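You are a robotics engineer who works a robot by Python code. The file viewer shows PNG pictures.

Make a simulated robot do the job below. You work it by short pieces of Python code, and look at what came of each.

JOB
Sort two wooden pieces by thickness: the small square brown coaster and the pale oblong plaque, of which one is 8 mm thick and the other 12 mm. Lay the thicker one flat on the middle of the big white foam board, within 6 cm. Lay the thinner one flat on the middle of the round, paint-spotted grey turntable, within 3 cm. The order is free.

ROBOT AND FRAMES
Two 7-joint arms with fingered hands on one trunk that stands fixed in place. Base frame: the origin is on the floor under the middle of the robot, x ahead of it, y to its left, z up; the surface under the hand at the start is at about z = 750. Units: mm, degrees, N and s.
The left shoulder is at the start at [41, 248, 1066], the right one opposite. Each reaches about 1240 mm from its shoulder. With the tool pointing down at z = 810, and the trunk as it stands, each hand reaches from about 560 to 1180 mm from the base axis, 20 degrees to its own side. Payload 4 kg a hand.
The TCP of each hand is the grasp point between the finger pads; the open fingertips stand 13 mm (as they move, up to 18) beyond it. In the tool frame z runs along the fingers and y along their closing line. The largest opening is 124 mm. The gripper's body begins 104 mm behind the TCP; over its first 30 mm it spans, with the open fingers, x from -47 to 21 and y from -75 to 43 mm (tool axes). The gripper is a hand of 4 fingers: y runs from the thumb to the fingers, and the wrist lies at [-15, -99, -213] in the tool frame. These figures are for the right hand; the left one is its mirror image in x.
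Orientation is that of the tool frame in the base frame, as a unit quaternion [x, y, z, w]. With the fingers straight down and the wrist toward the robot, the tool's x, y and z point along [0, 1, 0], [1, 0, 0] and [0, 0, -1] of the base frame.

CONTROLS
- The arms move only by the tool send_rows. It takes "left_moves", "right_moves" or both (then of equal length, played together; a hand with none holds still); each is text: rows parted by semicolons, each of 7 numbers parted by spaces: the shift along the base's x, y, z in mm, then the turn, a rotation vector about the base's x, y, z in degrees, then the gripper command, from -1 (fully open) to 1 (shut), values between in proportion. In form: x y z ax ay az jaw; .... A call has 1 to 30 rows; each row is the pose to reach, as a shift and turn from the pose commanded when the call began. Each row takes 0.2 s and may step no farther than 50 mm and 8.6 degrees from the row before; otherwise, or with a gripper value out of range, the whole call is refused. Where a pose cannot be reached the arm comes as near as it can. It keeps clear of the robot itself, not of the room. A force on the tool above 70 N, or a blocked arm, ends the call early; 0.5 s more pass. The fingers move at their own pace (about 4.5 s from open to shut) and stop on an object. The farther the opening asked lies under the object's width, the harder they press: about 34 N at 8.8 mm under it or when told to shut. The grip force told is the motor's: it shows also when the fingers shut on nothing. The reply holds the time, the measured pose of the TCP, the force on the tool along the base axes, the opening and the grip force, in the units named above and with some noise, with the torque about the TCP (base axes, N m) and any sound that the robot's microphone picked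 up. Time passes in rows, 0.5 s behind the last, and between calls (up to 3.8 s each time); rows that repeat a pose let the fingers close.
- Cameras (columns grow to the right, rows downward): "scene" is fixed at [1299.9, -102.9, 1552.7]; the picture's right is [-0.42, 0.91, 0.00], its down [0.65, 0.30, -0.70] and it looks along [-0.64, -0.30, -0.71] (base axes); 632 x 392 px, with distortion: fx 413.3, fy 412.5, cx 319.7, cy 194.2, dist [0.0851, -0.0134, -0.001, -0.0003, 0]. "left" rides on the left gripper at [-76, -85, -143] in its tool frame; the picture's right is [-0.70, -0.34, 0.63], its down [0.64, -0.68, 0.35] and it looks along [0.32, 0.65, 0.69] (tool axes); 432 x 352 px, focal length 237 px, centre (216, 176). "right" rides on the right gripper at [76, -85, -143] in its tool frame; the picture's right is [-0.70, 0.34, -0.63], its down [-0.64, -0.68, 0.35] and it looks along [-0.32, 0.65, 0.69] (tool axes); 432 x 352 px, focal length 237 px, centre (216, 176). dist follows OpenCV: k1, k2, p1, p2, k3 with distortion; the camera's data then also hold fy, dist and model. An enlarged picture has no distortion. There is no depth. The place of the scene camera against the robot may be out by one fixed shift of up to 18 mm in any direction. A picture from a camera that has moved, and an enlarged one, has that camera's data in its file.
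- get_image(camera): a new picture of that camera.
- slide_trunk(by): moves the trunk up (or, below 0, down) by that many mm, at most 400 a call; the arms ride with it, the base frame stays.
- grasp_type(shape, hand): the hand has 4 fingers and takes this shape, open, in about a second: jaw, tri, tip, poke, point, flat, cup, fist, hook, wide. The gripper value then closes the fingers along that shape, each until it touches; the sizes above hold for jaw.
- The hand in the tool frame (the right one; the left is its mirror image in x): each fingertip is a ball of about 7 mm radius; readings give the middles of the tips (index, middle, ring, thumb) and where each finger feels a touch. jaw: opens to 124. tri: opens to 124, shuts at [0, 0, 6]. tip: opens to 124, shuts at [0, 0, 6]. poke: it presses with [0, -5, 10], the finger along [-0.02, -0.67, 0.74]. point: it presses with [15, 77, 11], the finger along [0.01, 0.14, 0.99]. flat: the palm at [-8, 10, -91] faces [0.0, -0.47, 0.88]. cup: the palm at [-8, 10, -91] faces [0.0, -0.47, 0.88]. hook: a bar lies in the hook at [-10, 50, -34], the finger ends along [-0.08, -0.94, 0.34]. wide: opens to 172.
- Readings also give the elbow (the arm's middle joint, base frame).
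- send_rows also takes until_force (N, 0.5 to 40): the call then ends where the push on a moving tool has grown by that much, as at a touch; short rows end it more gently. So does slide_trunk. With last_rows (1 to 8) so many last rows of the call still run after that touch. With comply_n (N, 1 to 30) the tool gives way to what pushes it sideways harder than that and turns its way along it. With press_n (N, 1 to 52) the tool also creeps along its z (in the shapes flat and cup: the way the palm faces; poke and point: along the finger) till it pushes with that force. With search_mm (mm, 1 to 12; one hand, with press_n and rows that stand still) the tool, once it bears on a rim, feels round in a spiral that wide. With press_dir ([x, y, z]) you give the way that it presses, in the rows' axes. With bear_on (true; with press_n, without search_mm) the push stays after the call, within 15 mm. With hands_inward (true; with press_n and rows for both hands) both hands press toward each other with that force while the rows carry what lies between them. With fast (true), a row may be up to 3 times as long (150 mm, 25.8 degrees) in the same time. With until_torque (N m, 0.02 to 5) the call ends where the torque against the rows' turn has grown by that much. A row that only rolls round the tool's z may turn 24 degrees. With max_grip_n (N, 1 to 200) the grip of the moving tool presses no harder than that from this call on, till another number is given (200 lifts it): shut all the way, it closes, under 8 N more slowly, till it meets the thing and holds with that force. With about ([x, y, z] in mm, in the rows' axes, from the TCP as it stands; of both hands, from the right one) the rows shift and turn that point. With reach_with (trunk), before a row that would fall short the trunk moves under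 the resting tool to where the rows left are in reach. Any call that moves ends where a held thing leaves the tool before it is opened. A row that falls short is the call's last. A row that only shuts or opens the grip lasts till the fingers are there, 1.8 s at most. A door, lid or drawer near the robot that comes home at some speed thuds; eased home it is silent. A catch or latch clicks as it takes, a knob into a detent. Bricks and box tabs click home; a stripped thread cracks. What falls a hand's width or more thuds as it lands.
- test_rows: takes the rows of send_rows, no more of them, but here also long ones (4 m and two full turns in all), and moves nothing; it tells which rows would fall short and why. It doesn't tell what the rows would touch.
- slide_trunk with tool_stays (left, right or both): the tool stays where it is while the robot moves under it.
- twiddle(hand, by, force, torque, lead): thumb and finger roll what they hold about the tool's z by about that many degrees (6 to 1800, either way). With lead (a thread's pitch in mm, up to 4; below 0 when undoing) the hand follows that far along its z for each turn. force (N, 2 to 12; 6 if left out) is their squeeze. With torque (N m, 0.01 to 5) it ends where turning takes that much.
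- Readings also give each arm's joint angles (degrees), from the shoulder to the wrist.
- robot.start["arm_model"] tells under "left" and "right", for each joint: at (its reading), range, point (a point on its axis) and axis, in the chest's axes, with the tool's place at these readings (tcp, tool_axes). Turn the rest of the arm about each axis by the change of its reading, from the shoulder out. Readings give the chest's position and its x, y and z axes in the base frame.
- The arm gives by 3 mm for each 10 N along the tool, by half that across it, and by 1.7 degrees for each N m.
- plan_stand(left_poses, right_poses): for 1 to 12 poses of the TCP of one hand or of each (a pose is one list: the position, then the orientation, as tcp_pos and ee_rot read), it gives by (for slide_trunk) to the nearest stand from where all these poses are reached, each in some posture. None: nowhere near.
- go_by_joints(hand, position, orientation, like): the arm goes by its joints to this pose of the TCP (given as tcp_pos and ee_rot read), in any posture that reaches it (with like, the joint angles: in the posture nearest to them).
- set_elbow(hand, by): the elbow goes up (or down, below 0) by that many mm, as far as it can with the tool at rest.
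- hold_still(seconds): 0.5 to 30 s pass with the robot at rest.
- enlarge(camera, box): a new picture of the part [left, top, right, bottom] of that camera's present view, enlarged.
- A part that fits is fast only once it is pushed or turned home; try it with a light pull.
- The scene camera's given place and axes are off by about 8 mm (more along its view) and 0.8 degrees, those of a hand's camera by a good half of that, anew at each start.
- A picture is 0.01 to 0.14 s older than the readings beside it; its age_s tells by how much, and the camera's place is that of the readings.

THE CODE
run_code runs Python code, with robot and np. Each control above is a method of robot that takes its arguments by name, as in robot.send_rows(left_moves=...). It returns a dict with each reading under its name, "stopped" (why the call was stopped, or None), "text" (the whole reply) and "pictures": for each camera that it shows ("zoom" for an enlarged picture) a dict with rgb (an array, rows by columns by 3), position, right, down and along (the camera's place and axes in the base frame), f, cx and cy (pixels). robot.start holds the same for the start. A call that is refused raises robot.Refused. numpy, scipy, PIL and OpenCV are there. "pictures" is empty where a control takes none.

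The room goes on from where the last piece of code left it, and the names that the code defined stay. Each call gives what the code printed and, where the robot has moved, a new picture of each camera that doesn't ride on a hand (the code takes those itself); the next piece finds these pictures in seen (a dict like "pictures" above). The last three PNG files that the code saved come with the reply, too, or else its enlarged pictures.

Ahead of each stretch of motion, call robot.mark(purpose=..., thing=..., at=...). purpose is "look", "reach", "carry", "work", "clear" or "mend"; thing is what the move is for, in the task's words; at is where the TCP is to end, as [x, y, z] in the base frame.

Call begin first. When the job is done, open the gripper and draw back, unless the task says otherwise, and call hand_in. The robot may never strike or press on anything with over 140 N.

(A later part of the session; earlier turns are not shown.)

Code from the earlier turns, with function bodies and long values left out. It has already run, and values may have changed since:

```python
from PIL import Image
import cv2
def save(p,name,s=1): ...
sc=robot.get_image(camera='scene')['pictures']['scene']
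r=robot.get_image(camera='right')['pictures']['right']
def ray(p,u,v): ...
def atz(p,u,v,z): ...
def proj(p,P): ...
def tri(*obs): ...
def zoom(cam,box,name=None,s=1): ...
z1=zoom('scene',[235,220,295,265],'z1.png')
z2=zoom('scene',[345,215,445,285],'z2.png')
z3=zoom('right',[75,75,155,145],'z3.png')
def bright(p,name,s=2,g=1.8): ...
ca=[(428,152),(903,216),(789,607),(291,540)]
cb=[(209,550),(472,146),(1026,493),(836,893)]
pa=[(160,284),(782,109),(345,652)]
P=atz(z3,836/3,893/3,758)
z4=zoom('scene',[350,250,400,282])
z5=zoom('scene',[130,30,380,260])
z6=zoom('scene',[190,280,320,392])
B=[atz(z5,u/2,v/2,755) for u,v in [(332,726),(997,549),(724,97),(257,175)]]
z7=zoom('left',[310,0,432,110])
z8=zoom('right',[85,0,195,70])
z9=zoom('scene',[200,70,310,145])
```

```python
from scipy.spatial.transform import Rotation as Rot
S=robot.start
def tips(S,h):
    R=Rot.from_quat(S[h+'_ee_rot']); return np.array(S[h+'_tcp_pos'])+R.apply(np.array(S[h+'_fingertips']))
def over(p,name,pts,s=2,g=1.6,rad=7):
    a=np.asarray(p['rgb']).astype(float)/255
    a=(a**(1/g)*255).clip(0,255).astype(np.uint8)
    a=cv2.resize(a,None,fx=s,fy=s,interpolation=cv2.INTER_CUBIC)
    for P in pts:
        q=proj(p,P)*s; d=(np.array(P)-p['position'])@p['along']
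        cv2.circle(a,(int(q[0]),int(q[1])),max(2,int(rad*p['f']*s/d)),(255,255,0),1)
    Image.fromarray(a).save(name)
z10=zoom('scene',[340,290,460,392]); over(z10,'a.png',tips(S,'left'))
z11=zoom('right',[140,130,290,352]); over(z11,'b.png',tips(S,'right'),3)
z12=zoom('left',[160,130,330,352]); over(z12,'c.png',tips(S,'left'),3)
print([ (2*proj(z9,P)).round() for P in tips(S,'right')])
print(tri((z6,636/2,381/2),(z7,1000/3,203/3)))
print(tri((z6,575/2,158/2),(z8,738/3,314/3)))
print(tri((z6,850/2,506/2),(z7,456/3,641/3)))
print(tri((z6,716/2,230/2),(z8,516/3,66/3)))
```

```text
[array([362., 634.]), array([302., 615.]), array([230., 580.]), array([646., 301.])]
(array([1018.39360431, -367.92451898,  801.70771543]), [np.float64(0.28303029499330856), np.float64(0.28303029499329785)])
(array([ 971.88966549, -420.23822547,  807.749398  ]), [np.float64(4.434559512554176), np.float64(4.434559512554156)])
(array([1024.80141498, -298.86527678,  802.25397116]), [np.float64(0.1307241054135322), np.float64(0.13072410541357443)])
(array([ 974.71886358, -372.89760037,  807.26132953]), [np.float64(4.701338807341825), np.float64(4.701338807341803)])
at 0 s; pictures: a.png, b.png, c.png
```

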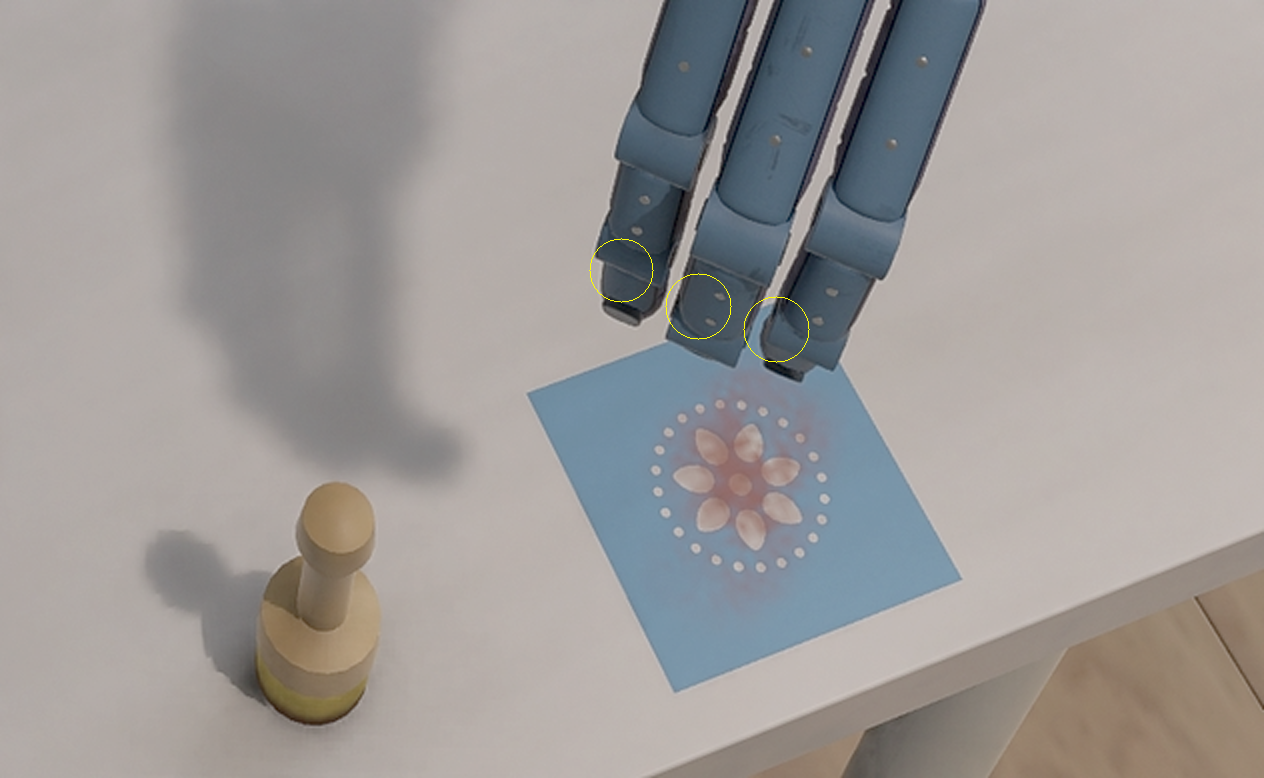

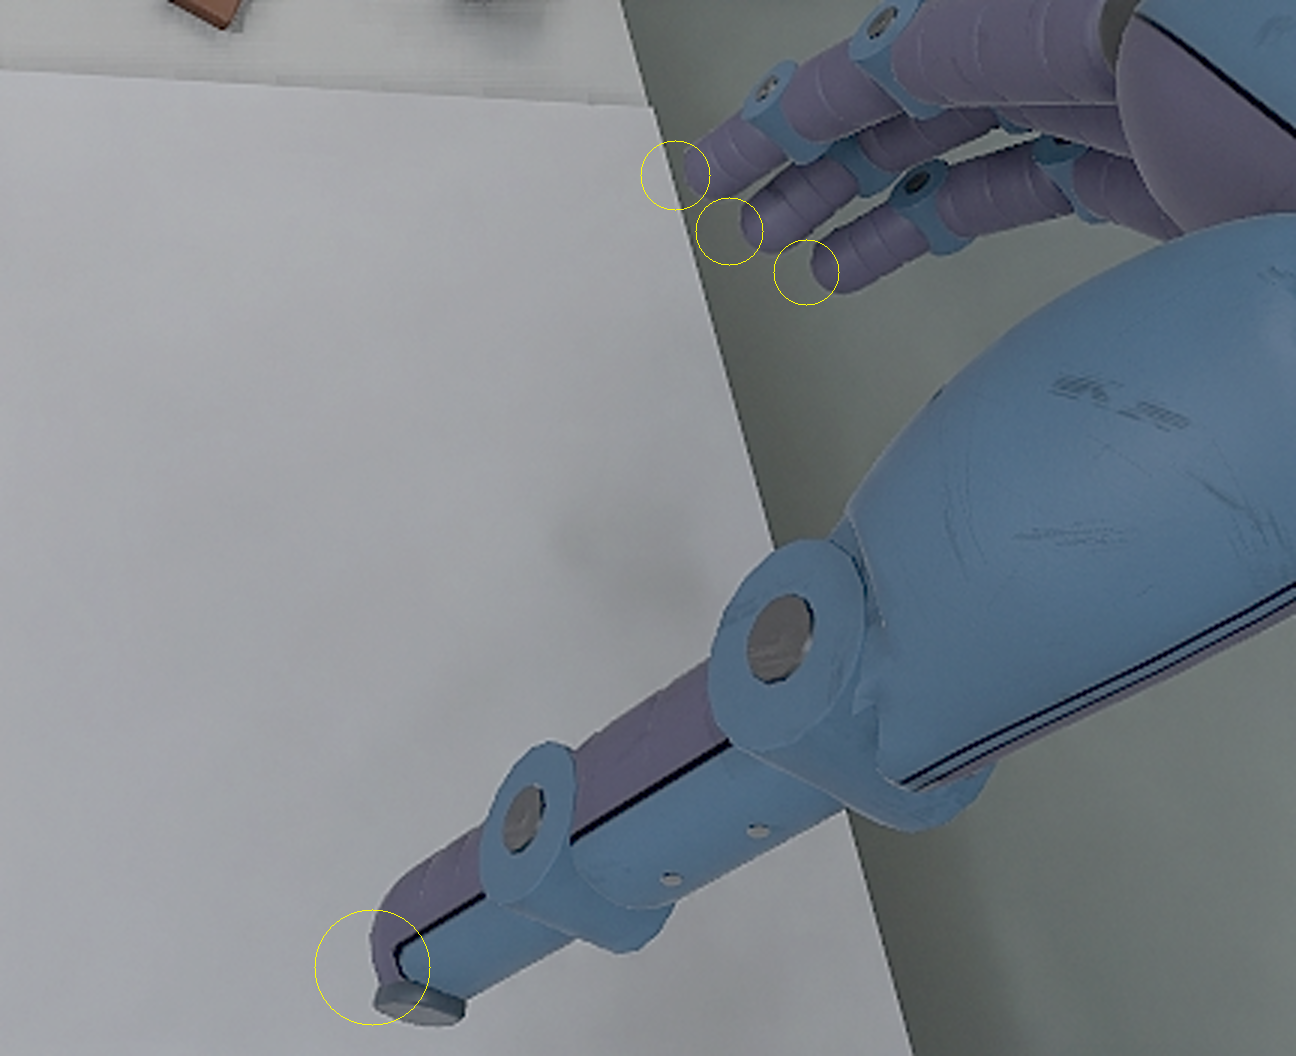

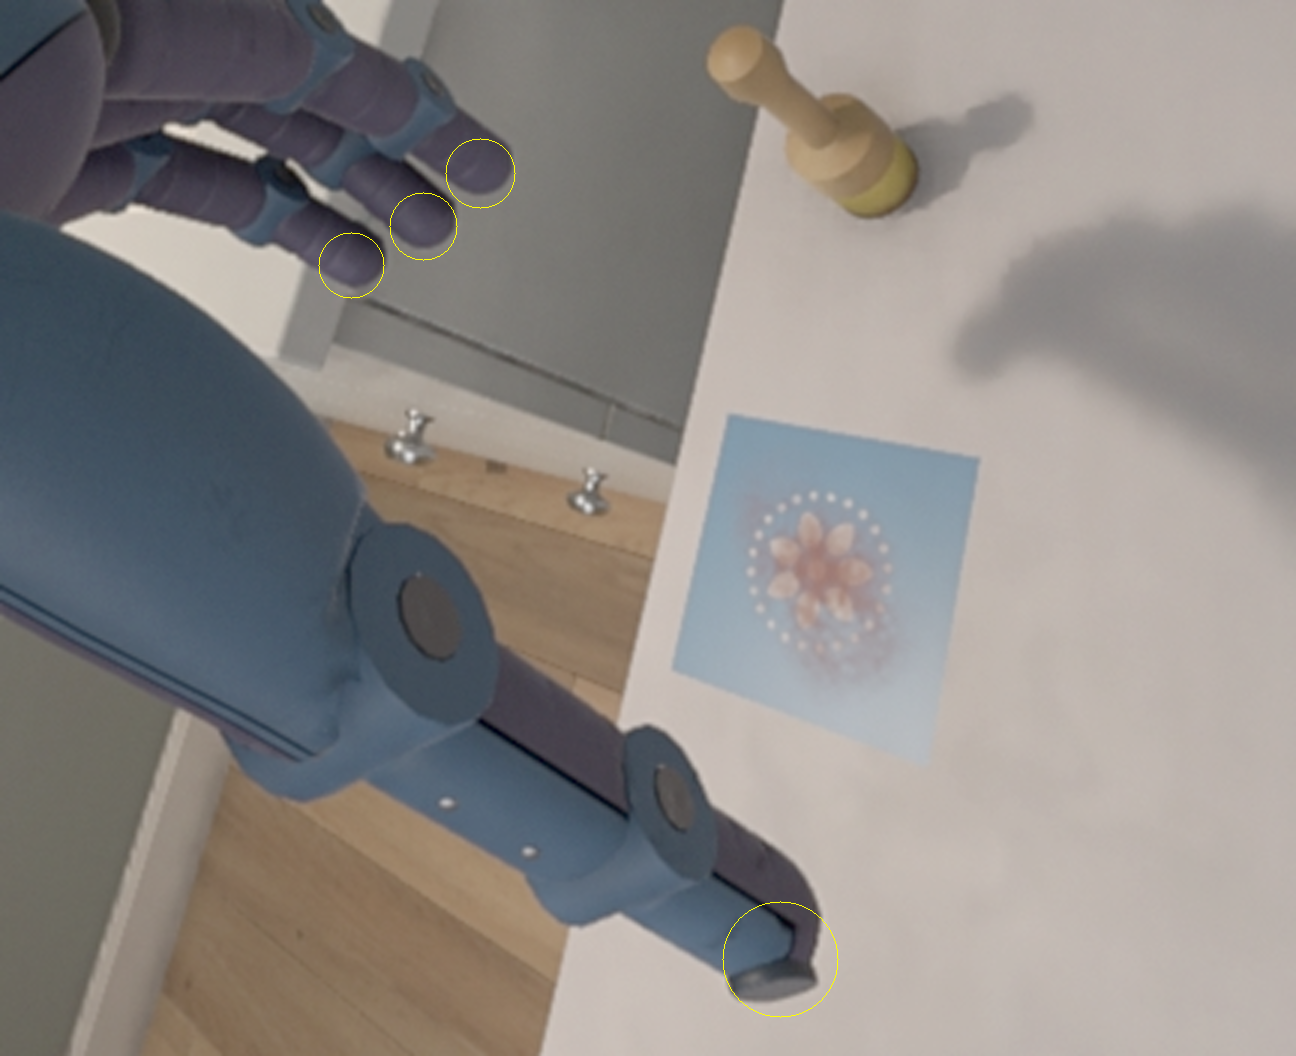

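```python
from scipy.optimize import least_squares
def corr(p,x):
    # x: shift (camera axes, mm), turn (camera axes, deg)
    C=np.array([p['right'],p['down'],p['along']],float).T
    C2=C@Rot.from_rotvec(np.radians(x[3:])).as_matrix()
    q=dict(p); q['position']=np.array(p['position'])+C@x[:3]
    q['right'],q['down'],q['along']=C2.T
    return q
OB=[] # cam, pic, name, uv, sigma(mm)
def ob(c,p,n,uv,s,sig=0.5): OB.append((c,p,n,np.array(uv,float)/s,sig))
FIX={}
for i,P in enumerate(tips(S,'right')): FIX['rt%d'%i]=P
for i,P in enumerate(tips(S,'left')): FIX['lt%d'%i]=P
for i,uv in enumerate([(714,170),(771,222),(840,264),(423,940)]): ob('right',z11,'rt%d'%i,uv,3,1.0)
for i,uv in enumerate([(481,164),(421,218),(353,259),(768,920)]): ob('left',z12,'lt%d'%i,uv,3,1.0)
for i,uv in enumerate([(357,605),(291,583),(222,551),(648,269)]): ob('scene',z9,'rt%d'%i,uv,2,1.5)
ob('scene',z10,'lt0',(632,290),2,1.5);ob('scene',z10,'lt2',(791,345),2,1.5)
for i,(a,b) in enumerate(zip([(527,393),(675,692),(962,578),(740,485)],[(980,458),(729,413),(672,668),(818,570)])):
    ob('scene',z10,'st%d'%i,a,2);ob('left',z12,'st%d'%i,b,3)
for i,(a,b) in enumerate(zip(ca,[cb[3],cb[0],cb[1],cb[2]])):
    ob('scene',z1,'co%d'%i,a,2);ob('right',z3,'co%d'%i,b,3)
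for i,a in enumerate([(332,726),(997,549),(724,97),(257,175)]): ob('scene',z5,'bo%d'%i,a,2,1.5)
ob('right',z11,'bo0',(653,107),3,1)
for i,a in enumerate(pa): ob('scene',z2,'pl%d'%i,a,2)
ob('scene',z6,'tt0',(636,381),2);ob('left',z7,'tt0',(1000,203),3,1)
ob('scene',z6,'tt1',(575,158),2);ob('right',z8,'tt1',(738,314),3)
ob('scene',z6,'tt2',(850,506),2);ob('left',z7,'tt2',(456,641),3)
ob('scene',z6,'tt3',(716,230),2);ob('right',z8,'tt3',(516,66),3)
ob('scene',z6,'tt4',(406,200),2);ob('right',z8,'tt4',(990,437),3)
H={'st':0.3,'co':8,'bo':5,'pl':12}
cams=['scene','left','right']
def bundle(zprior=(750,5)):
    names=sorted({o[2] for o in OB if o[2] not in FIX})
    x0=[0]*18+[750,52,0]
    for n in names:
        o=[o for o in OB if o[2]==n][0]; x0+=list(atz(o[1],*o[3],750+H.get(n[:2],52))[:2])
    def pts(x):
        D={k:v+np.array([0,0,x[20]]) for k,v in FIX.items()}
        for i,n in enumerate(names): D[n]=np.array([x[21+2*i],x[22+2*i],x[18]+H.get(n[:2],x[19])])
        return D
    def res(x):
        D=pts(x);r=[]
        for c,p,n,uv,sig in OB:
            i=cams.index(c);q=corr(p,x[6*i:6*i+6]);d=(D[n]-q['position'])@q['along']
            r+=list((proj(q,D[n])-uv)*d/p['f']/sig)
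        r+=list(x[0:3]/10)+list(x[3:6]/0.6)+list(x[6:9]/3)+list(x[9:12]/0.4)+list(x[12:15]/3)+list(x[15:18]/0.4)
        r+=[(x[18]-zprior[0])/zprior[1],x[20]/1.5]
        r+=list((D['bo0']+D['bo2']-D['bo1']-D['bo3'])[:2]/2)
        return np.array(r)
    s=least_squares(res,np.array(x0,float))
    return s,pts(s.x)
sol,D=bundle()
print(sol.cost,sol.x[:21].round(2))
for k,v in D.items(): print(k,v.round(1))
n=np.linalg.norm
print([n(D['bo%d'%i]-D['bo%d'%((i+1)%4)]).round(1) for i in range(4)],[n(D['co%d'%i]-D['co%d'%((i+1)%4)]).round(1) for i in range(4)],n(D['pl0']-D['pl1']),n(D['pl0']-D['pl2']))
print(np.sqrt(np.diag(np.linalg.inv(sol.jac.T@sol.jac)))[:25].round(2))
```

```text
15.130301122276109 [-6.0000e-01 -5.5600e+00  1.3580e+01 -5.6000e-01 -6.0000e-02 -1.1000e-01
  4.3000e-01 -1.0000e-01 -4.3100e+00 -4.8000e-01 -6.0000e-02 -2.9000e-01
 -4.9700e+00  1.3800e+00 -2.2600e+00 -6.0000e-02 -6.2000e-01 -4.0000e-02
  7.4967e+02  5.3290e+01 -1.0000e-02]
rt0 [ 673.5 -628.   962.6]
rt1 [ 673.  -644.6  962.4]
rt2 [ 674.3 -662.1  967.6]
rt3 [ 535.1 -636.2  967.3]
lt0 [ 947.7 -124.   913.4]
lt1 [ 948.5 -106.9  913.1]
lt2 [949.4 -90.7 918.2]
lt3 [ 810.3 -115.9  917.8]
bo0 [ 897.1 -687.6  754.7]
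bo1 [ 539.4 -328.3  754.7]
bo2 [  -1.7 -867.   754.7]
bo3 [  356.  -1228.1   754.7]
co0 [ 772.6 -529.2  757.7]
co1 [ 754.  -462.6  757.7]
co2 [ 819.3 -444.5  757.7]
co3 [ 838.  -511.   757.7]
pl0 [ 706.  -295.2  761.7]
pl1 [ 602.4 -188.6  761.7]
pl2 [ 776.2 -227.1  761.7]
st0 [ 900.5 -144.1  750. ]
st1 [956.5 -88.  750. ]
st2 [900.5 -31.9 750. ]
st3 [900.4 -88.  750. ]
tt0 [1017.2 -367.7  803. ]
tt1 [ 967.9 -417.1  803. ]
tt2 [1023.2 -299.3  803. ]
tt3 [ 970.2 -370.   803. ]
tt4 [ 998.9 -453.   803. ]
[np.float64(507.0), np.float64(763.5), np.float64(508.2), np.float64(764.8)] [np.float64(69.1), np.float64(67.8), np.float64(69.1), np.float64(67.9)] 148.61939725475426 97.81720817600926
[2.95 3.56 2.07 0.22 0.18 0.12 1.29 1.28 1.23 0.28 0.25 0.18 1.17 1.14
 1.35 0.23 0.18 0.15 1.63 0.62 1.21 1.38 1.44 2.61 1.59]
at 0 s; pictures: none, as the robot has not moved
```

```python
CAL={c:sol.x[6*i:6*i+6].copy() for i,c in enumerate(cams)}
scc=corr(sc,CAL['scene']); rc=corr(r,CAL['right'])
print('bowl',tri((scc,316.5,248.5),(rc,31,42)),'jar',tri((scc,208.5,249.5),(rc,182,112)))
R0=Rot.from_matrix(np.array([[0,1,0],[1,0,0],[0,0,-1.]]).T)
def ori(yaw,pitch=0,roll=0): return Rot.from_euler('z',yaw,degrees=True)*R0*Rot.from_euler('x',pitch,degrees=True)*Rot.from_euler('y',roll,degrees=True)
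cur=S
def pose(): return np.array(cur['right_tcp_pos'],float),Rot.from_quat(cur['right_ee_rot'])
def fmt(L,base=None):
    p0,r0=base or pose()
    return '; '.join(' '.join('%.3f'%v for v in list(np.array(p)-p0)+list(np.degrees((R*r0.inv()).as_rotvec()))+[g]) for p,R,g in L)
L=[([796,-487,810],ori(15.5),-.4),([796,-487,767],ori(15.5),-.4),([796,-487,860],ori(15.5),-.4),([1017,-368,860],ori(15.5),-.4),([1017,-368,820],ori(15.5),-.4),([1017,-368,870],ori(15.5),-.4),
([689,-208,850],ori(44),-1),([689,-208,765],ori(44),-1),([689,-208,840],ori(44),-1),([448,-778,840],ori(44),-1),([448,-778,770],ori(44),-1),([448,-778,900],ori(44),-1)]
print(robot.test_rows(right_moves=fmt(L))['text'])
for y in (0,-45):
    L2=L[:9]+[(p,ori(y),g) for p,R,g in L[9:]]
    print(y,robot.test_rows(right_moves=fmt(L2))['text'])
```

```text
bowl (array([ 772.41616191, -355.42980446,  776.75540566]), [np.float64(2.023264435469688), np.float64(2.023264435469783)]) jar (array([ 883.06157016, -573.33783181,  783.36134384]), [np.float64(1.566011542168017), np.float64(1.5660115421679683)])
every row is in reach
right fingertips at the last pose, as now bent (base frame): [[492.0, -723.0, 897.0], [503.0, -735.0, 897.0], [516.0, -747.0, 902.0], [398.0, -825.0, 901.0]]
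0 every row is in reach
right fingertips at the last pose, as now bent (base frame): [[517.0, -769.0, 897.0], [517.0, -786.0, 897.0], [518.0, -803.0, 902.0], [379.0, -777.0, 901.0]]
-45 every row is in reach
right fingertips at the last pose, as now bent (base frame): [[502.0, -820.0, 897.0], [490.0, -832.0, 897.0], [479.0, -845.0, 902.0], [399.0, -728.0, 901.0]]
at 0 s; pictures: scene
```

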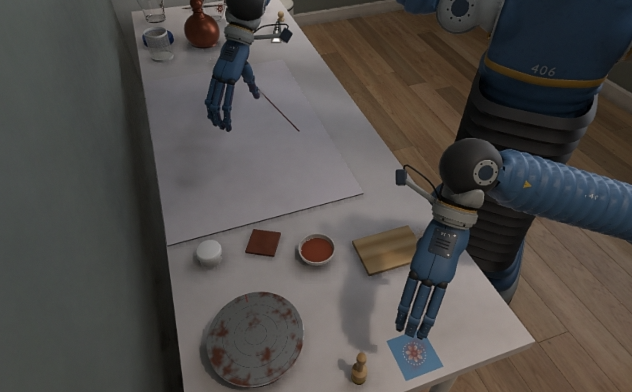

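```python
from scipy.special import comb
def G(w): return float(np.clip(1-w/62.,-1,1))
gcur=-1.
def curve(ctrl,R1,g1,n,gspan=(0,0.6),rspan=(0,0.9)):
    p0,r0=pose(); C=np.array([p0]+[np.array(c,float) for c in ctrl]); k=len(C)-1
    t=np.linspace(0,1,500); Bz=sum(comb(k,i)*((1-t)**(k-i)*t**i)[:,None]*C[i] for i in range(k+1))
    s=np.r_[0,np.cumsum(np.linalg.norm(np.diff(Bz,axis=0),axis=1))]; s/=s[-1]
    dv=(R1*r0.inv()).as_rotvec(); L=[]
    for j in range(1,n+1):
        u=j/n; e=0.5-0.5*np.cos(np.pi*u)
        p=np.array([np.interp(e,s,Bz[:,a]) for a in range(3)])
        ur=np.clip((u-rspan[0])/(rspan[1]-rspan[0]),0,1); er=0.5-0.5*np.cos(np.pi*ur)
        ug=np.clip((u-gspan[0])/(gspan[1]-gspan[0]),0,1)
        L.append((p,Rot.from_rotvec(dv*er)*r0,gcur+(g1-gcur)*ug))
    return L
def show():
    print('t',cur['t'],'stopped',cur['stopped'])
    for ln in cur['text'].split('\n'):
        if not ln.startswith(('left_','t:','chest axes','trunk')): print(ln)
    print('tips',tips(cur,'right').round(1).tolist())
def send(L,**kw):
    global cur,gcur
    cur=robot.send_rows(right_moves=fmt(L),**kw); gcur=L[-1][2]; show()
def rel(rows,**kw):
    global cur,gcur
    cur=robot.send_rows(right_moves='; '.join(' '.join('%.3f'%v for v in r) for r in rows),**kw); gcur=rows[-1][-1]; show()
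CO=np.mean([D['co%d'%i] for i in range(4)],0)
robot.mark(purpose='reach',thing='small square brown coaster',at=[796,-487,768])
cur=robot.grasp_type(shape='tri',hand='right'); show()
send(curve([[CO[0]-10,CO[1]-8,900],[CO[0],CO[1],795]],ori(15.5),G(88),12))
rp=robot.get_image(camera='right')['pictures']['right']
over(corr(rp,CAL['right']),'a.png',list(tips(cur,'right'))+[D['co%d'%i] for i in range(4)],3,1.4,rad=3)
```

```text
t 0.9 stopped None
right_tcp_pos: [604.4, -636.2, 968.0]
right_ee_rot: [0.708, 0.707, -0.001, -0.002]
right_contact_force: [0.4, -0.2, 0.2]
right_wrist_torque: [0.02, 0.0, -0.05]
right_finger_gap: 124.0
right_grasp_force: 0.1
right_shape: tri
right_fingertips: [[8.9, 68.7, 5.7], [-8.8, 68.6, 5.6], [-24.2, -10.0, -63.6], [-0.6, -69.3, 1.1]]
right_joint angles: [30.1, 103.5, -17.2, 112.0, 90.5, -54.7, 21.6]
right_elbow: [34.0, -755.7, 1180.7]
chest position: [5.7, -5.0, 1071.1]
tips [[673.1, -627.4, 962.0], [673.0, -645.1, 962.1], [594.6, -660.5, 1031.6], [535.1, -636.7, 967.2]]
t 4.7 stopped None
right_tcp_pos: [796.3, -484.0, 797.5]
right_ee_rot: [0.605, 0.796, 0.001, 0.002]
right_contact_force: [0.7, 0.5, 0.6]
right_wrist_torque: [0.01, 0.0, -0.03]
right_finger_gap: 88.0
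right_grasp_force: 0.0
right_shape: tri
right_fingertips: [[8.7, 50.5, 5.4], [-8.6, 50.6, 4.5], [-23.9, -10.3, -67.0], [-0.1, -52.6, 4.5]]
right_joint angles: [-39.2, 126.4, 23.2, 97.9, 98.6, -22.3, 19.3]
right_elbow: [299.4, -660.5, 1257.3]
right joints allow a turn about the tool's z of: [0.0, -170.0]
chest position: [8.5, -3.3, 1069.2]
tips [[842.7, -462.1, 792.3], [847.4, -478.7, 793.2], [792.5, -509.7, 864.5], [745.7, -498.2, 792.8]]
at 5 s; pictures: scene, a.png
```

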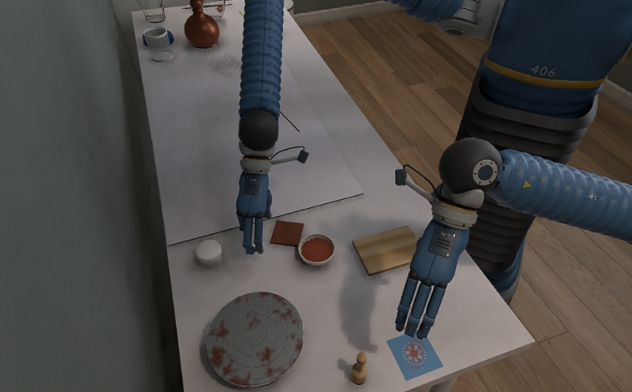

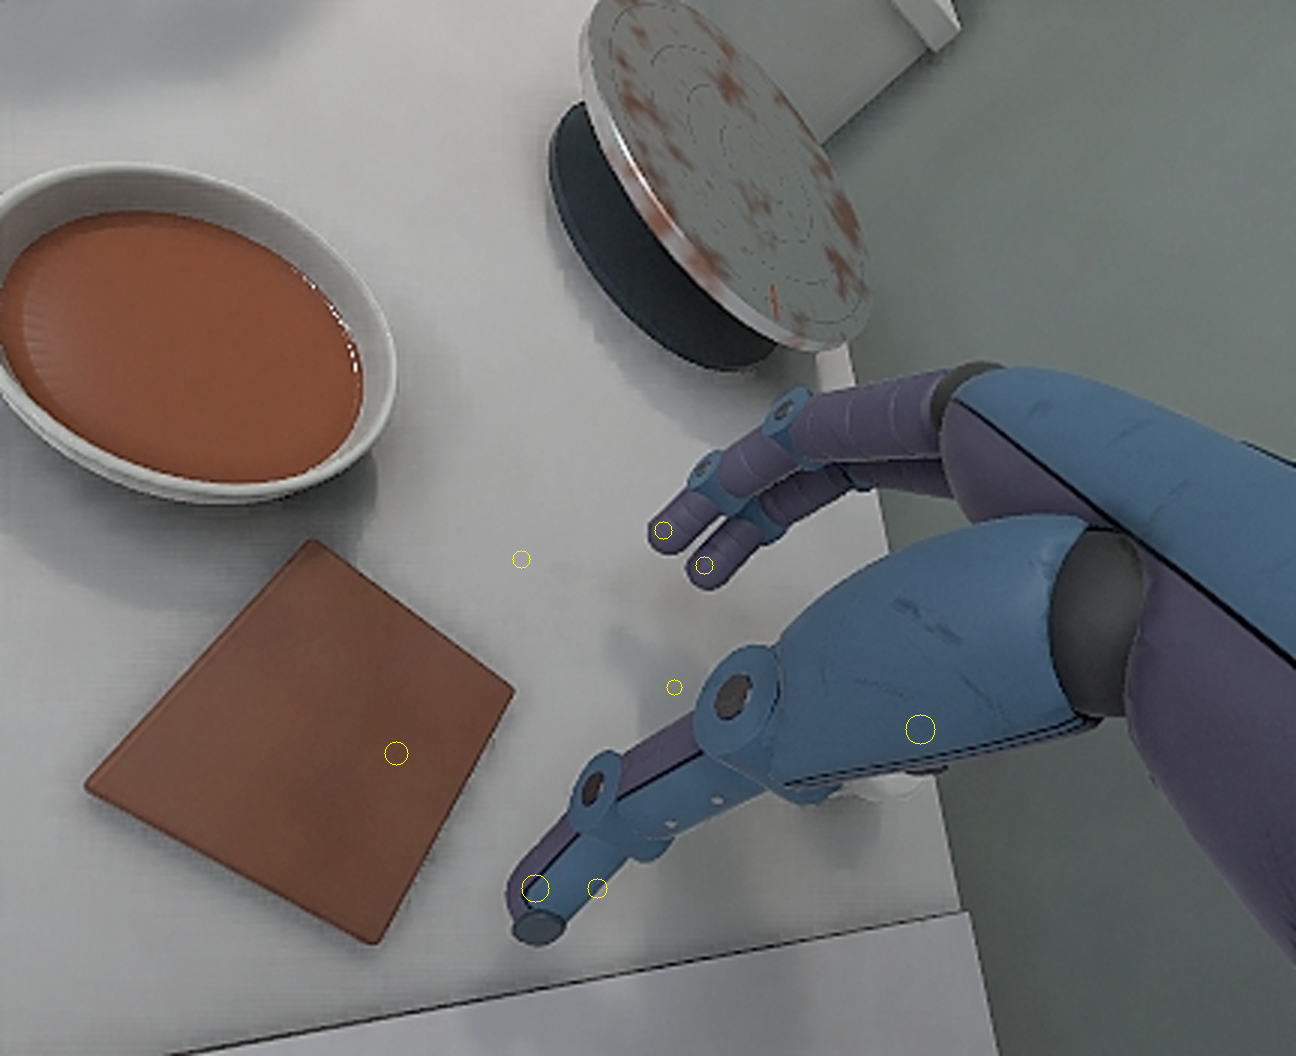

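```python
y1=corr(zoom('scene',[255,205,345,275]),CAL['scene']);bright(y1,'a.png')
y2=corr(zoom('right',[15,170,195,325]),CAL['right']);bright(y2,'b.png',3,1.5)
s2=robot.get_image(camera='scene')['pictures']['scene'];bright(s2,'c.png',2,1.3)
rpc=corr(rp,CAL['right'])
for u,v in [(311,537),(517,690),(377,946),(84,785)]: print(atz(rpc,u/3,v/3,757.7).round(1))
```

```text
[ 771.3 -406.1  757.7]
[ 790.7 -472.8  757.7]
[ 724.3 -491.7  757.7]
[ 705.2 -425.4  757.7]
at 5 s; pictures: a.png, b.png, c.png
```

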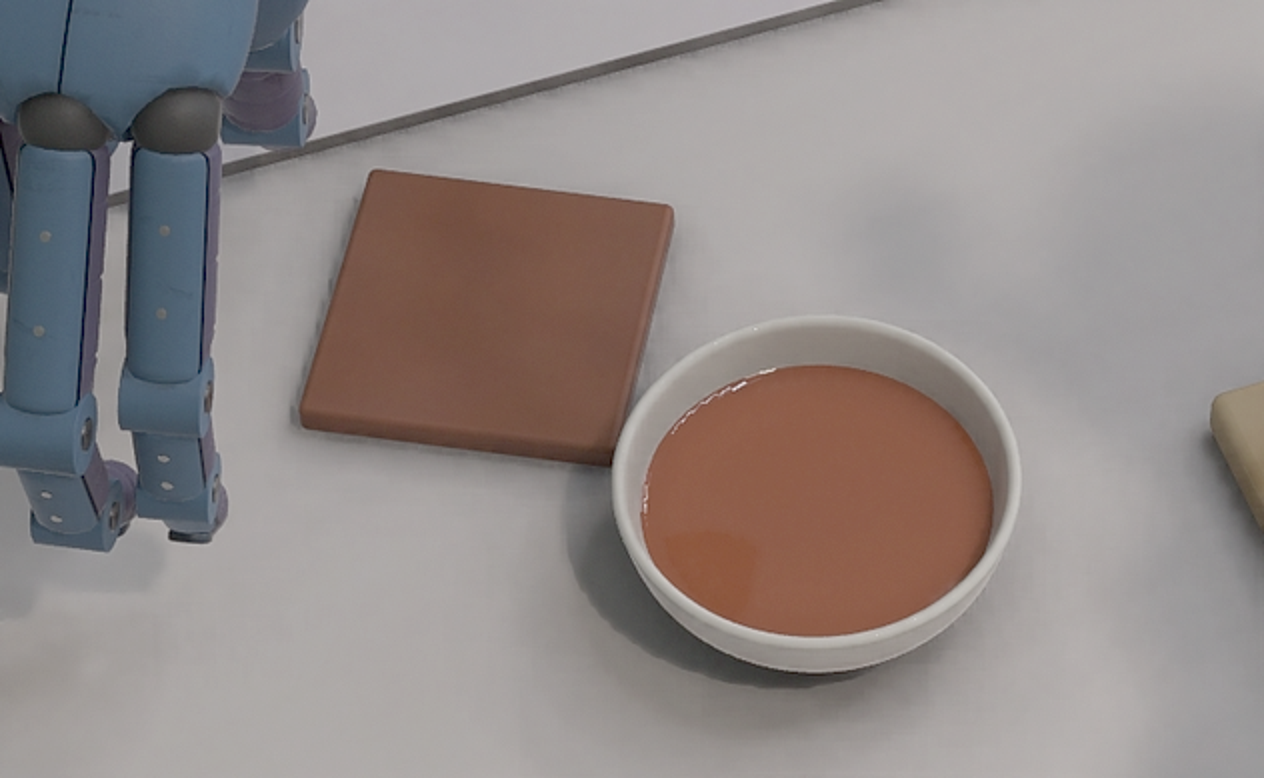

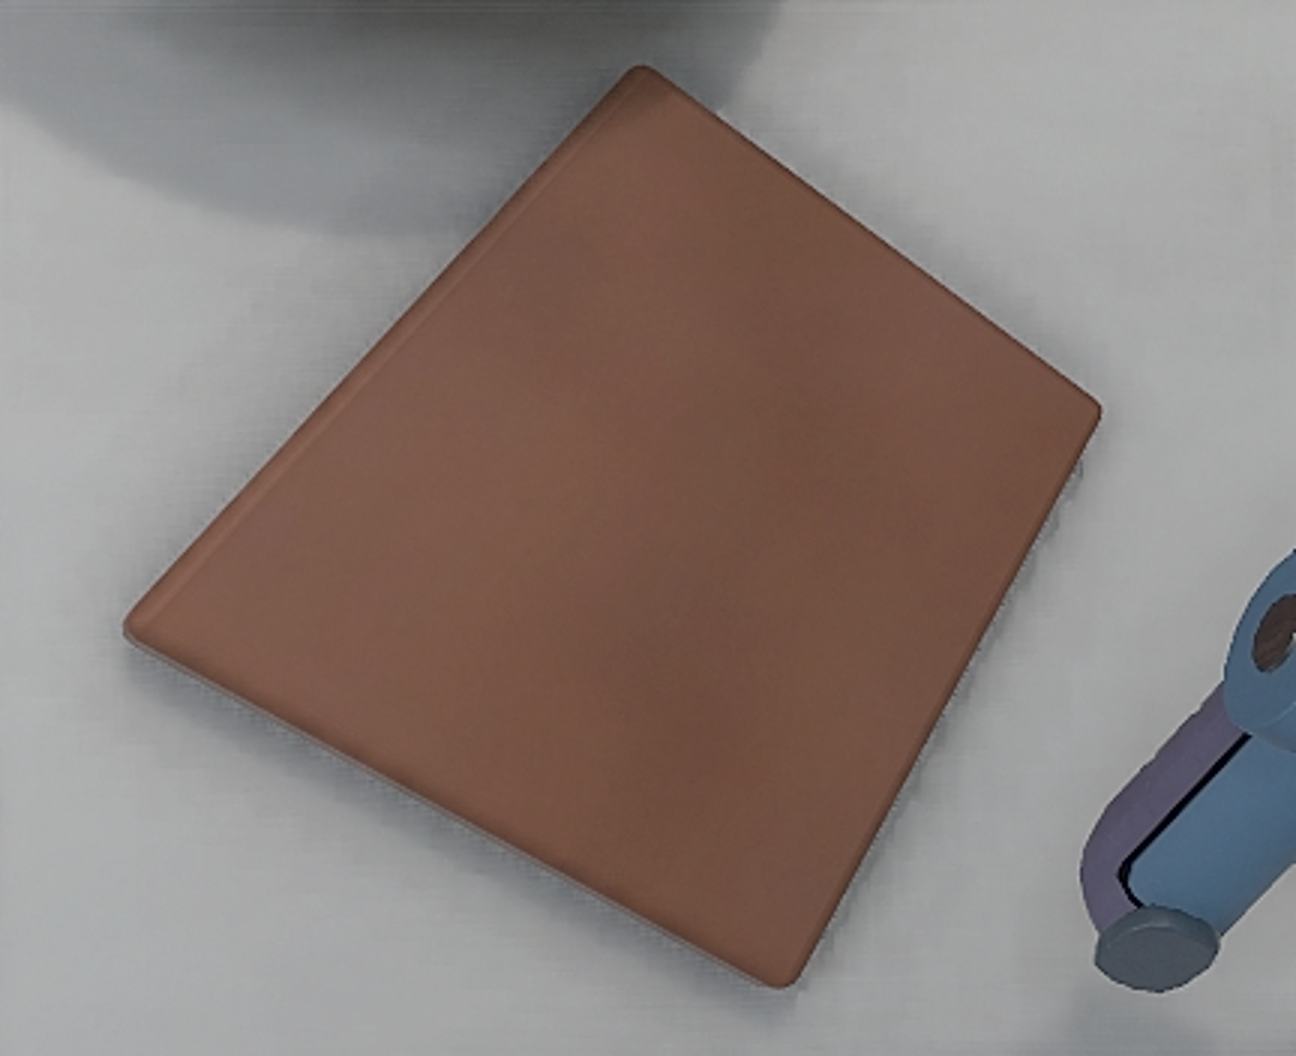

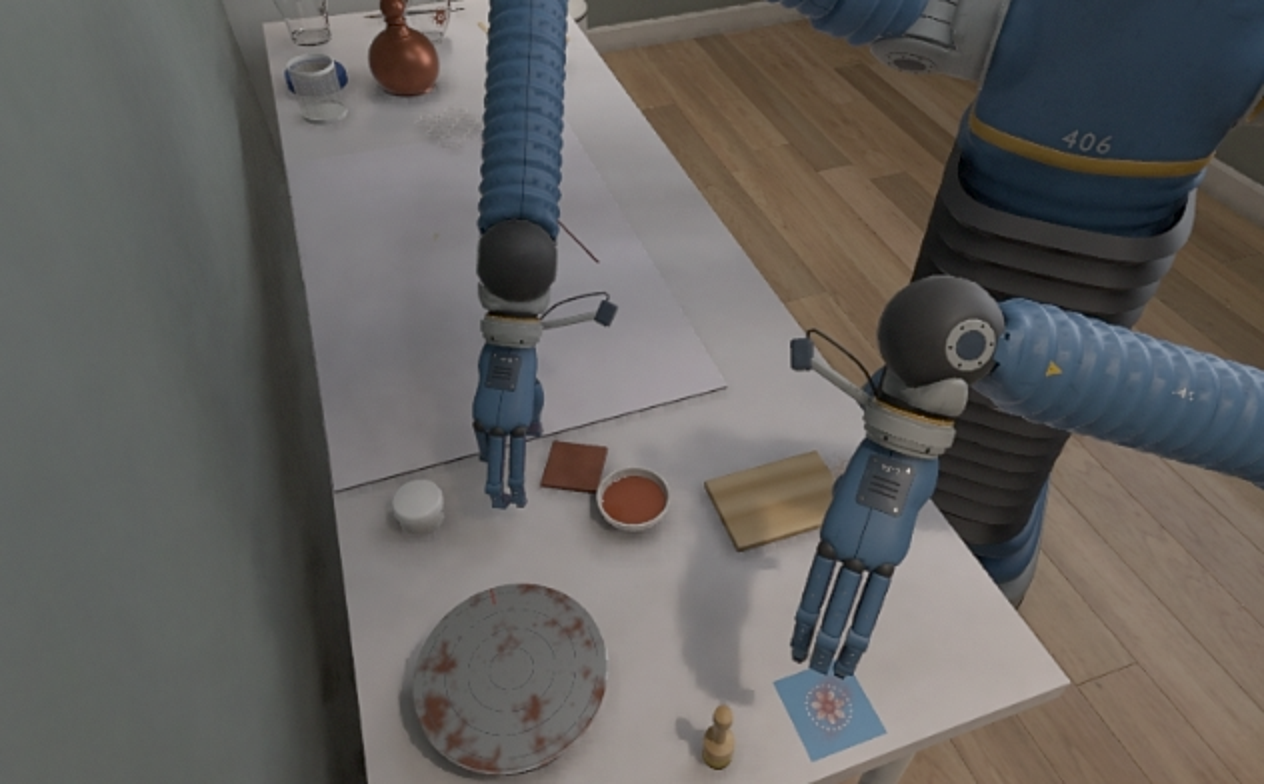

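```python
y1r=zoom('scene',[255,205,345,275]); y2r=zoom('right',[15,170,195,325])
H['cn']=8
for i,uv in enumerate([(642,58),(1105,406),(789,993),(124,622)]): ob('right',y2r,'cn%d'%i,uv,3,0.7)
for i,uv in {1:(299,410),2:(371,168),3:(673,204)}.items(): ob('scene',y1r,'cn%d'%i,uv,2,0.7)
ob('right',rp,'tt1',(772,286),3,1.0)
ob('right',rp,'bo0',(969,911),3,1.5)
sol,D=bundle(); print(sol.cost,sol.x[:21].round(2).tolist())
CAL={c:sol.x[6*i:6*i+6].copy() for i,c in enumerate(cams)}
for k,v in D.items():
    if k[:2] in('cn','pl','tt','bo'): print(k,v.round(1))
CO=np.mean([D['cn%d'%i] for i in range(4)],0); e=D['cn0']+D['cn1']-D['cn2']-D['cn3']; print(CO,np.degrees(np.arctan2(e[1],e[0])))
y1=corr(y1r,CAL['scene']); rpc=corr(rp,CAL['right'])
def rb(x):
    o=[np.linalg.norm(atz(y1,u/2,v/2,x[2])[:2]-x[:2])-x[3] for u,v in [(612,480),(820,316),(1021,465),(810,648)]]
    o+=[np.linalg.norm(atz(rpc,u/3,v/3,x[2])[:2]-x[:2])-x[3] for u,v in [(125,163),(397,365),(235,496),(0,205)]]
    return o
b=least_squares(rb,[775,-355,780,40]);print(b.x,b.fun)
```

```text
16.450538007092806 [-0.6, -6.46, 13.37, -0.62, -0.07, -0.09, 0.48, 0.11, -4.37, -0.4, -0.09, -0.33, -5.51, 1.3, -2.69, -0.06, -0.51, -0.02, 749.75, 53.51, -0.0]
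bo0 [ 897.9 -687.6  754.7]
bo1 [ 540.2 -328.3  754.7]
bo2 [-4.000e-01 -8.663e+02  7.547e+02]
bo3 [  357.1 -1227.3   754.7]
cn0 [ 771.6 -405.8  757.7]
cn1 [ 790.3 -472.2  757.7]
cn2 [ 723.9 -491.6  757.7]
cn3 [ 705.  -425.1  757.7]
pl0 [ 706.3 -295.3  761.7]
pl1 [ 602.8 -188.7  761.7]
pl2 [ 776.5 -227.2  761.7]
tt0 [1017.5 -367.8  803.3]
tt1 [ 968.2 -417.3  803.3]
tt2 [1023.4 -299.4  803.3]
tt3 [ 970.5 -370.2  803.3]
tt4 [ 999.2 -453.1  803.3]
[ 747.72263481 -448.65741227  757.74923569] 16.213527316867694
[ 774.34568553 -356.93666781  780.13221554   42.07615075] [-0.26001861  0.15479936  0.47236452  0.03521079  0.11238751  0.13205695
  0.0425682  -0.68936872]
at 5 s; pictures: 028_zoom.png, 029_zoom.png
```

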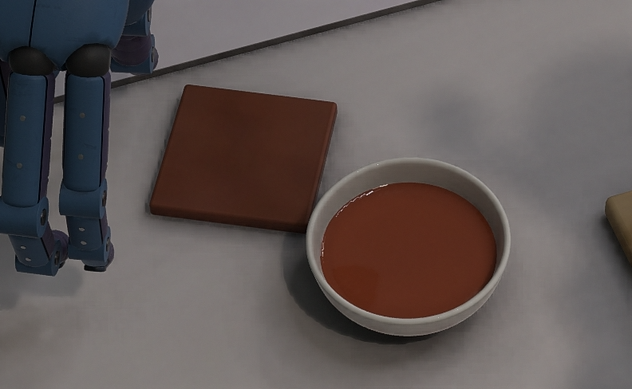

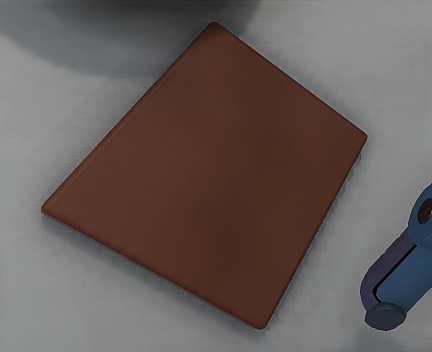

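```python
g=robot.get_image(camera='right'); print(g.get('right_tcp_pos'),g.get('right_ee_rot'))
CMD=[np.array([796.0,-486.8,795.]),ori(15.5)]
_pose=pose
def pose(): return CMD[0].copy(),CMD[1]
def send(L,**kw):
    global cur,gcur
    cur=robot.send_rows(right_moves=fmt(L),**kw); gcur=L[-1][2]; show()
    if cur['stopped']: CMD[0],CMD[1]=_pose()
    else: CMD[0],CMD[1]=np.array(L[-1][0],float),L[-1][1]
    print('cmd',CMD[0].round(1),'rot err',np.degrees((_pose()[1]*CMD[1].inv()).as_rotvec()).round(2))
robot.mark(purpose='reach',thing='small square brown coaster',at=[748,-449,763])
send(curve([[CO[0]+4,CO[1]-3,797],[CO[0]+0.8,CO[1],774]],ori(16.2),G(88),6))
rp=robot.get_image(camera='right')['pictures']['right']
T=tips(cur,'right')[[0,1,3]]
over(corr(rp,CAL['right']),'a.png',list(T)+[D['cn%d'%i] for i in range(4)],3,1.4,rad=3)
```

```text
None None
t 6.2 stopped None
right_tcp_pos: [747.6, -447.4, 776.7]
right_ee_rot: [0.599, 0.801, 0.001, 0.001]
right_contact_force: [0.0, -0.2, -0.2]
right_wrist_torque: [0.0, 0.03, 0.0]
right_finger_gap: 87.9
right_grasp_force: 0.1
right_shape: tri
right_fingertips: [[8.7, 50.5, 5.4], [-8.6, 50.6, 4.5], [-23.9, -10.3, -67.0], [-0.1, -52.6, 4.5]]
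right_joint angles: [-35.4, 128.5, 16.6, 106.5, 82.7, -17.7, 37.7]
right_elbow: [295.0, -647.7, 1279.9]
right joints allow a turn about the tool's z of: [0.0, 0.0]
chest position: [8.6, -3.3, 1069.4]
tips [[793.6, -424.8, 771.4], [798.6, -441.3, 772.3], [744.3, -473.3, 843.7], [697.2, -462.4, 772.1]]
cmd [ 748.5 -448.7  774. ] rot err [ 0.02 -0.16  0.22]
at 6 s; pictures: scene, a.png
```

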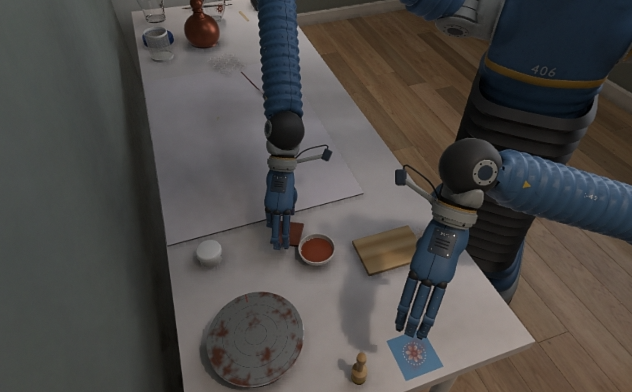

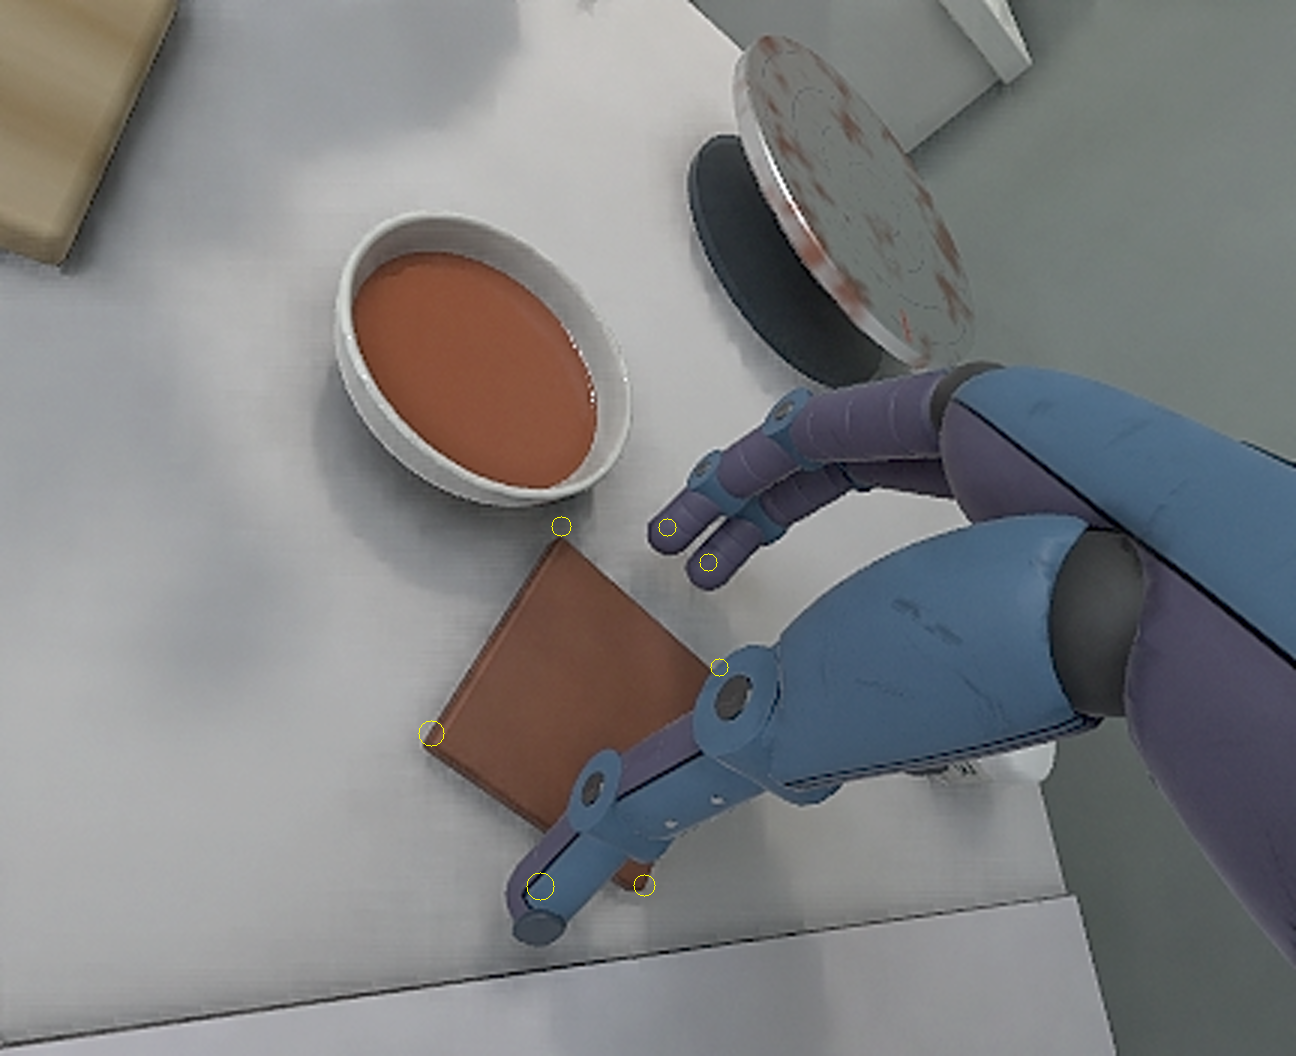

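```python
p,Rr=pose()
send([(p+[-0.5,-0.7,-d],Rr,gcur) for d in [3,7,10,12,13,14,15,16,17,18,19]],until_force=2.5)
```

```text
t 8.6 stopped stopped in row 9 (right hand): the force on the tool changed by as much as was asked; the commanded pose now lies on the row's line, as far along as the tool got
right_tcp_pos: [747.2, -449.7, 763.8]
right_ee_rot: [0.599, 0.801, 0.001, 0.001]
right_contact_force: [0.0, -0.4, -0.2]
right_wrist_torque: [0.01, -0.02, 0.02]
right_finger_gap: 87.8
right_grasp_force: 0.1
right_shape: tri
right_fingertips: [[8.7, 50.5, 5.4], [-7.1, 51.2, 4.2], [-23.9, -10.3, -67.0], [-0.1, -52.6, 4.5]]
right_touch: [[12.4, 53.1, 13.7], -, -, -]
right_joint angles: [-37.0, 128.2, 17.0, 106.2, 79.9, -17.1, 39.9]
right_elbow: [301.6, -655.1, 1270.8]
right joints allow a turn about the tool's z of: [0.0, 0.0]
chest position: [8.4, -3.2, 1069.4]
stopped in row 9 (right hand): the force on the tool changed by as much as was asked; the commanded pose now lies on the row's line, as far along as the tool got
tips [[793.2, -427.1, 758.5], [798.3, -442.0, 759.7], [743.9, -475.6, 830.8], [696.8, -464.7, 759.2]]
cmd [ 747.2 -449.7  763.8] rot err [0. 0. 0.]
at 9 s; pictures: scene
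```

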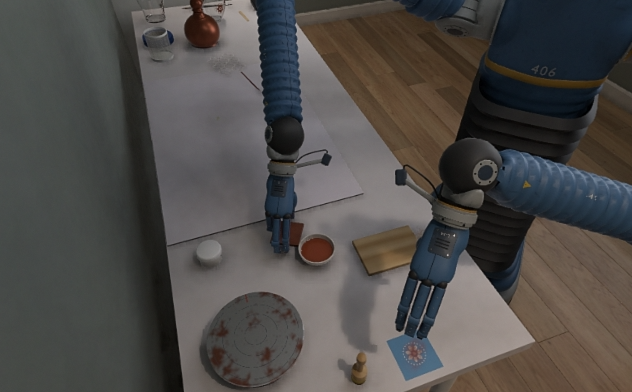

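```python
p,Rr=pose()
send([(p,Rr,G(56))]*2,max_grip_n=14)
a=corr(zoom('right',[125,150,285,325]),CAL['right']);bright(a,'a.png',3,1.5)
b=corr(zoom('scene',[255,205,345,275]),CAL['scene']);bright(b,'b.png')
```

```text
t 10.1 stopped None
right_tcp_pos: [747.7, -448.0, 763.5]
right_ee_rot: [0.599, 0.801, -0.001, 0.002]
right_contact_force: [0.1, -1.1, 3.8]
right_mean force: [-0.16, -0.18, 2.11]
right_wrist_torque: [-0.05, 0.08, -0.02]
right_finger_gap: 66.0
right_grasp_force: 13.7
right_shape: tri
right_fingertips: [[7.8, 39.2, 4.6], [-8.9, 40.6, 3.8], [-23.6, -8.2, -76.9], [-0.5, -40.7, 6.5]]
right_touch: [[7.9, 36.1, 5.4], [-9.2, 36.2, 5.0], -, [0.0, -34.0, 5.2]]
right_joint angles: [-37.0, 128.4, 17.0, 106.1, 80.6, -17.3, 39.3]
right_elbow: [300.2, -649.1, 1273.7]
right joints allow a turn about the tool's z of: [0.0, 0.0]
chest position: [8.2, -3.1, 1069.5]
tips [[783.1, -429.5, 758.9], [789.2, -445.1, 759.8], [746.4, -472.6, 840.5], [708.8, -460.0, 757.0]]
cmd [ 747.2 -449.7  763.8] rot err [-0.25  0.05 -0.  ]
at 10 s; pictures: scene, a.png, b.png
```

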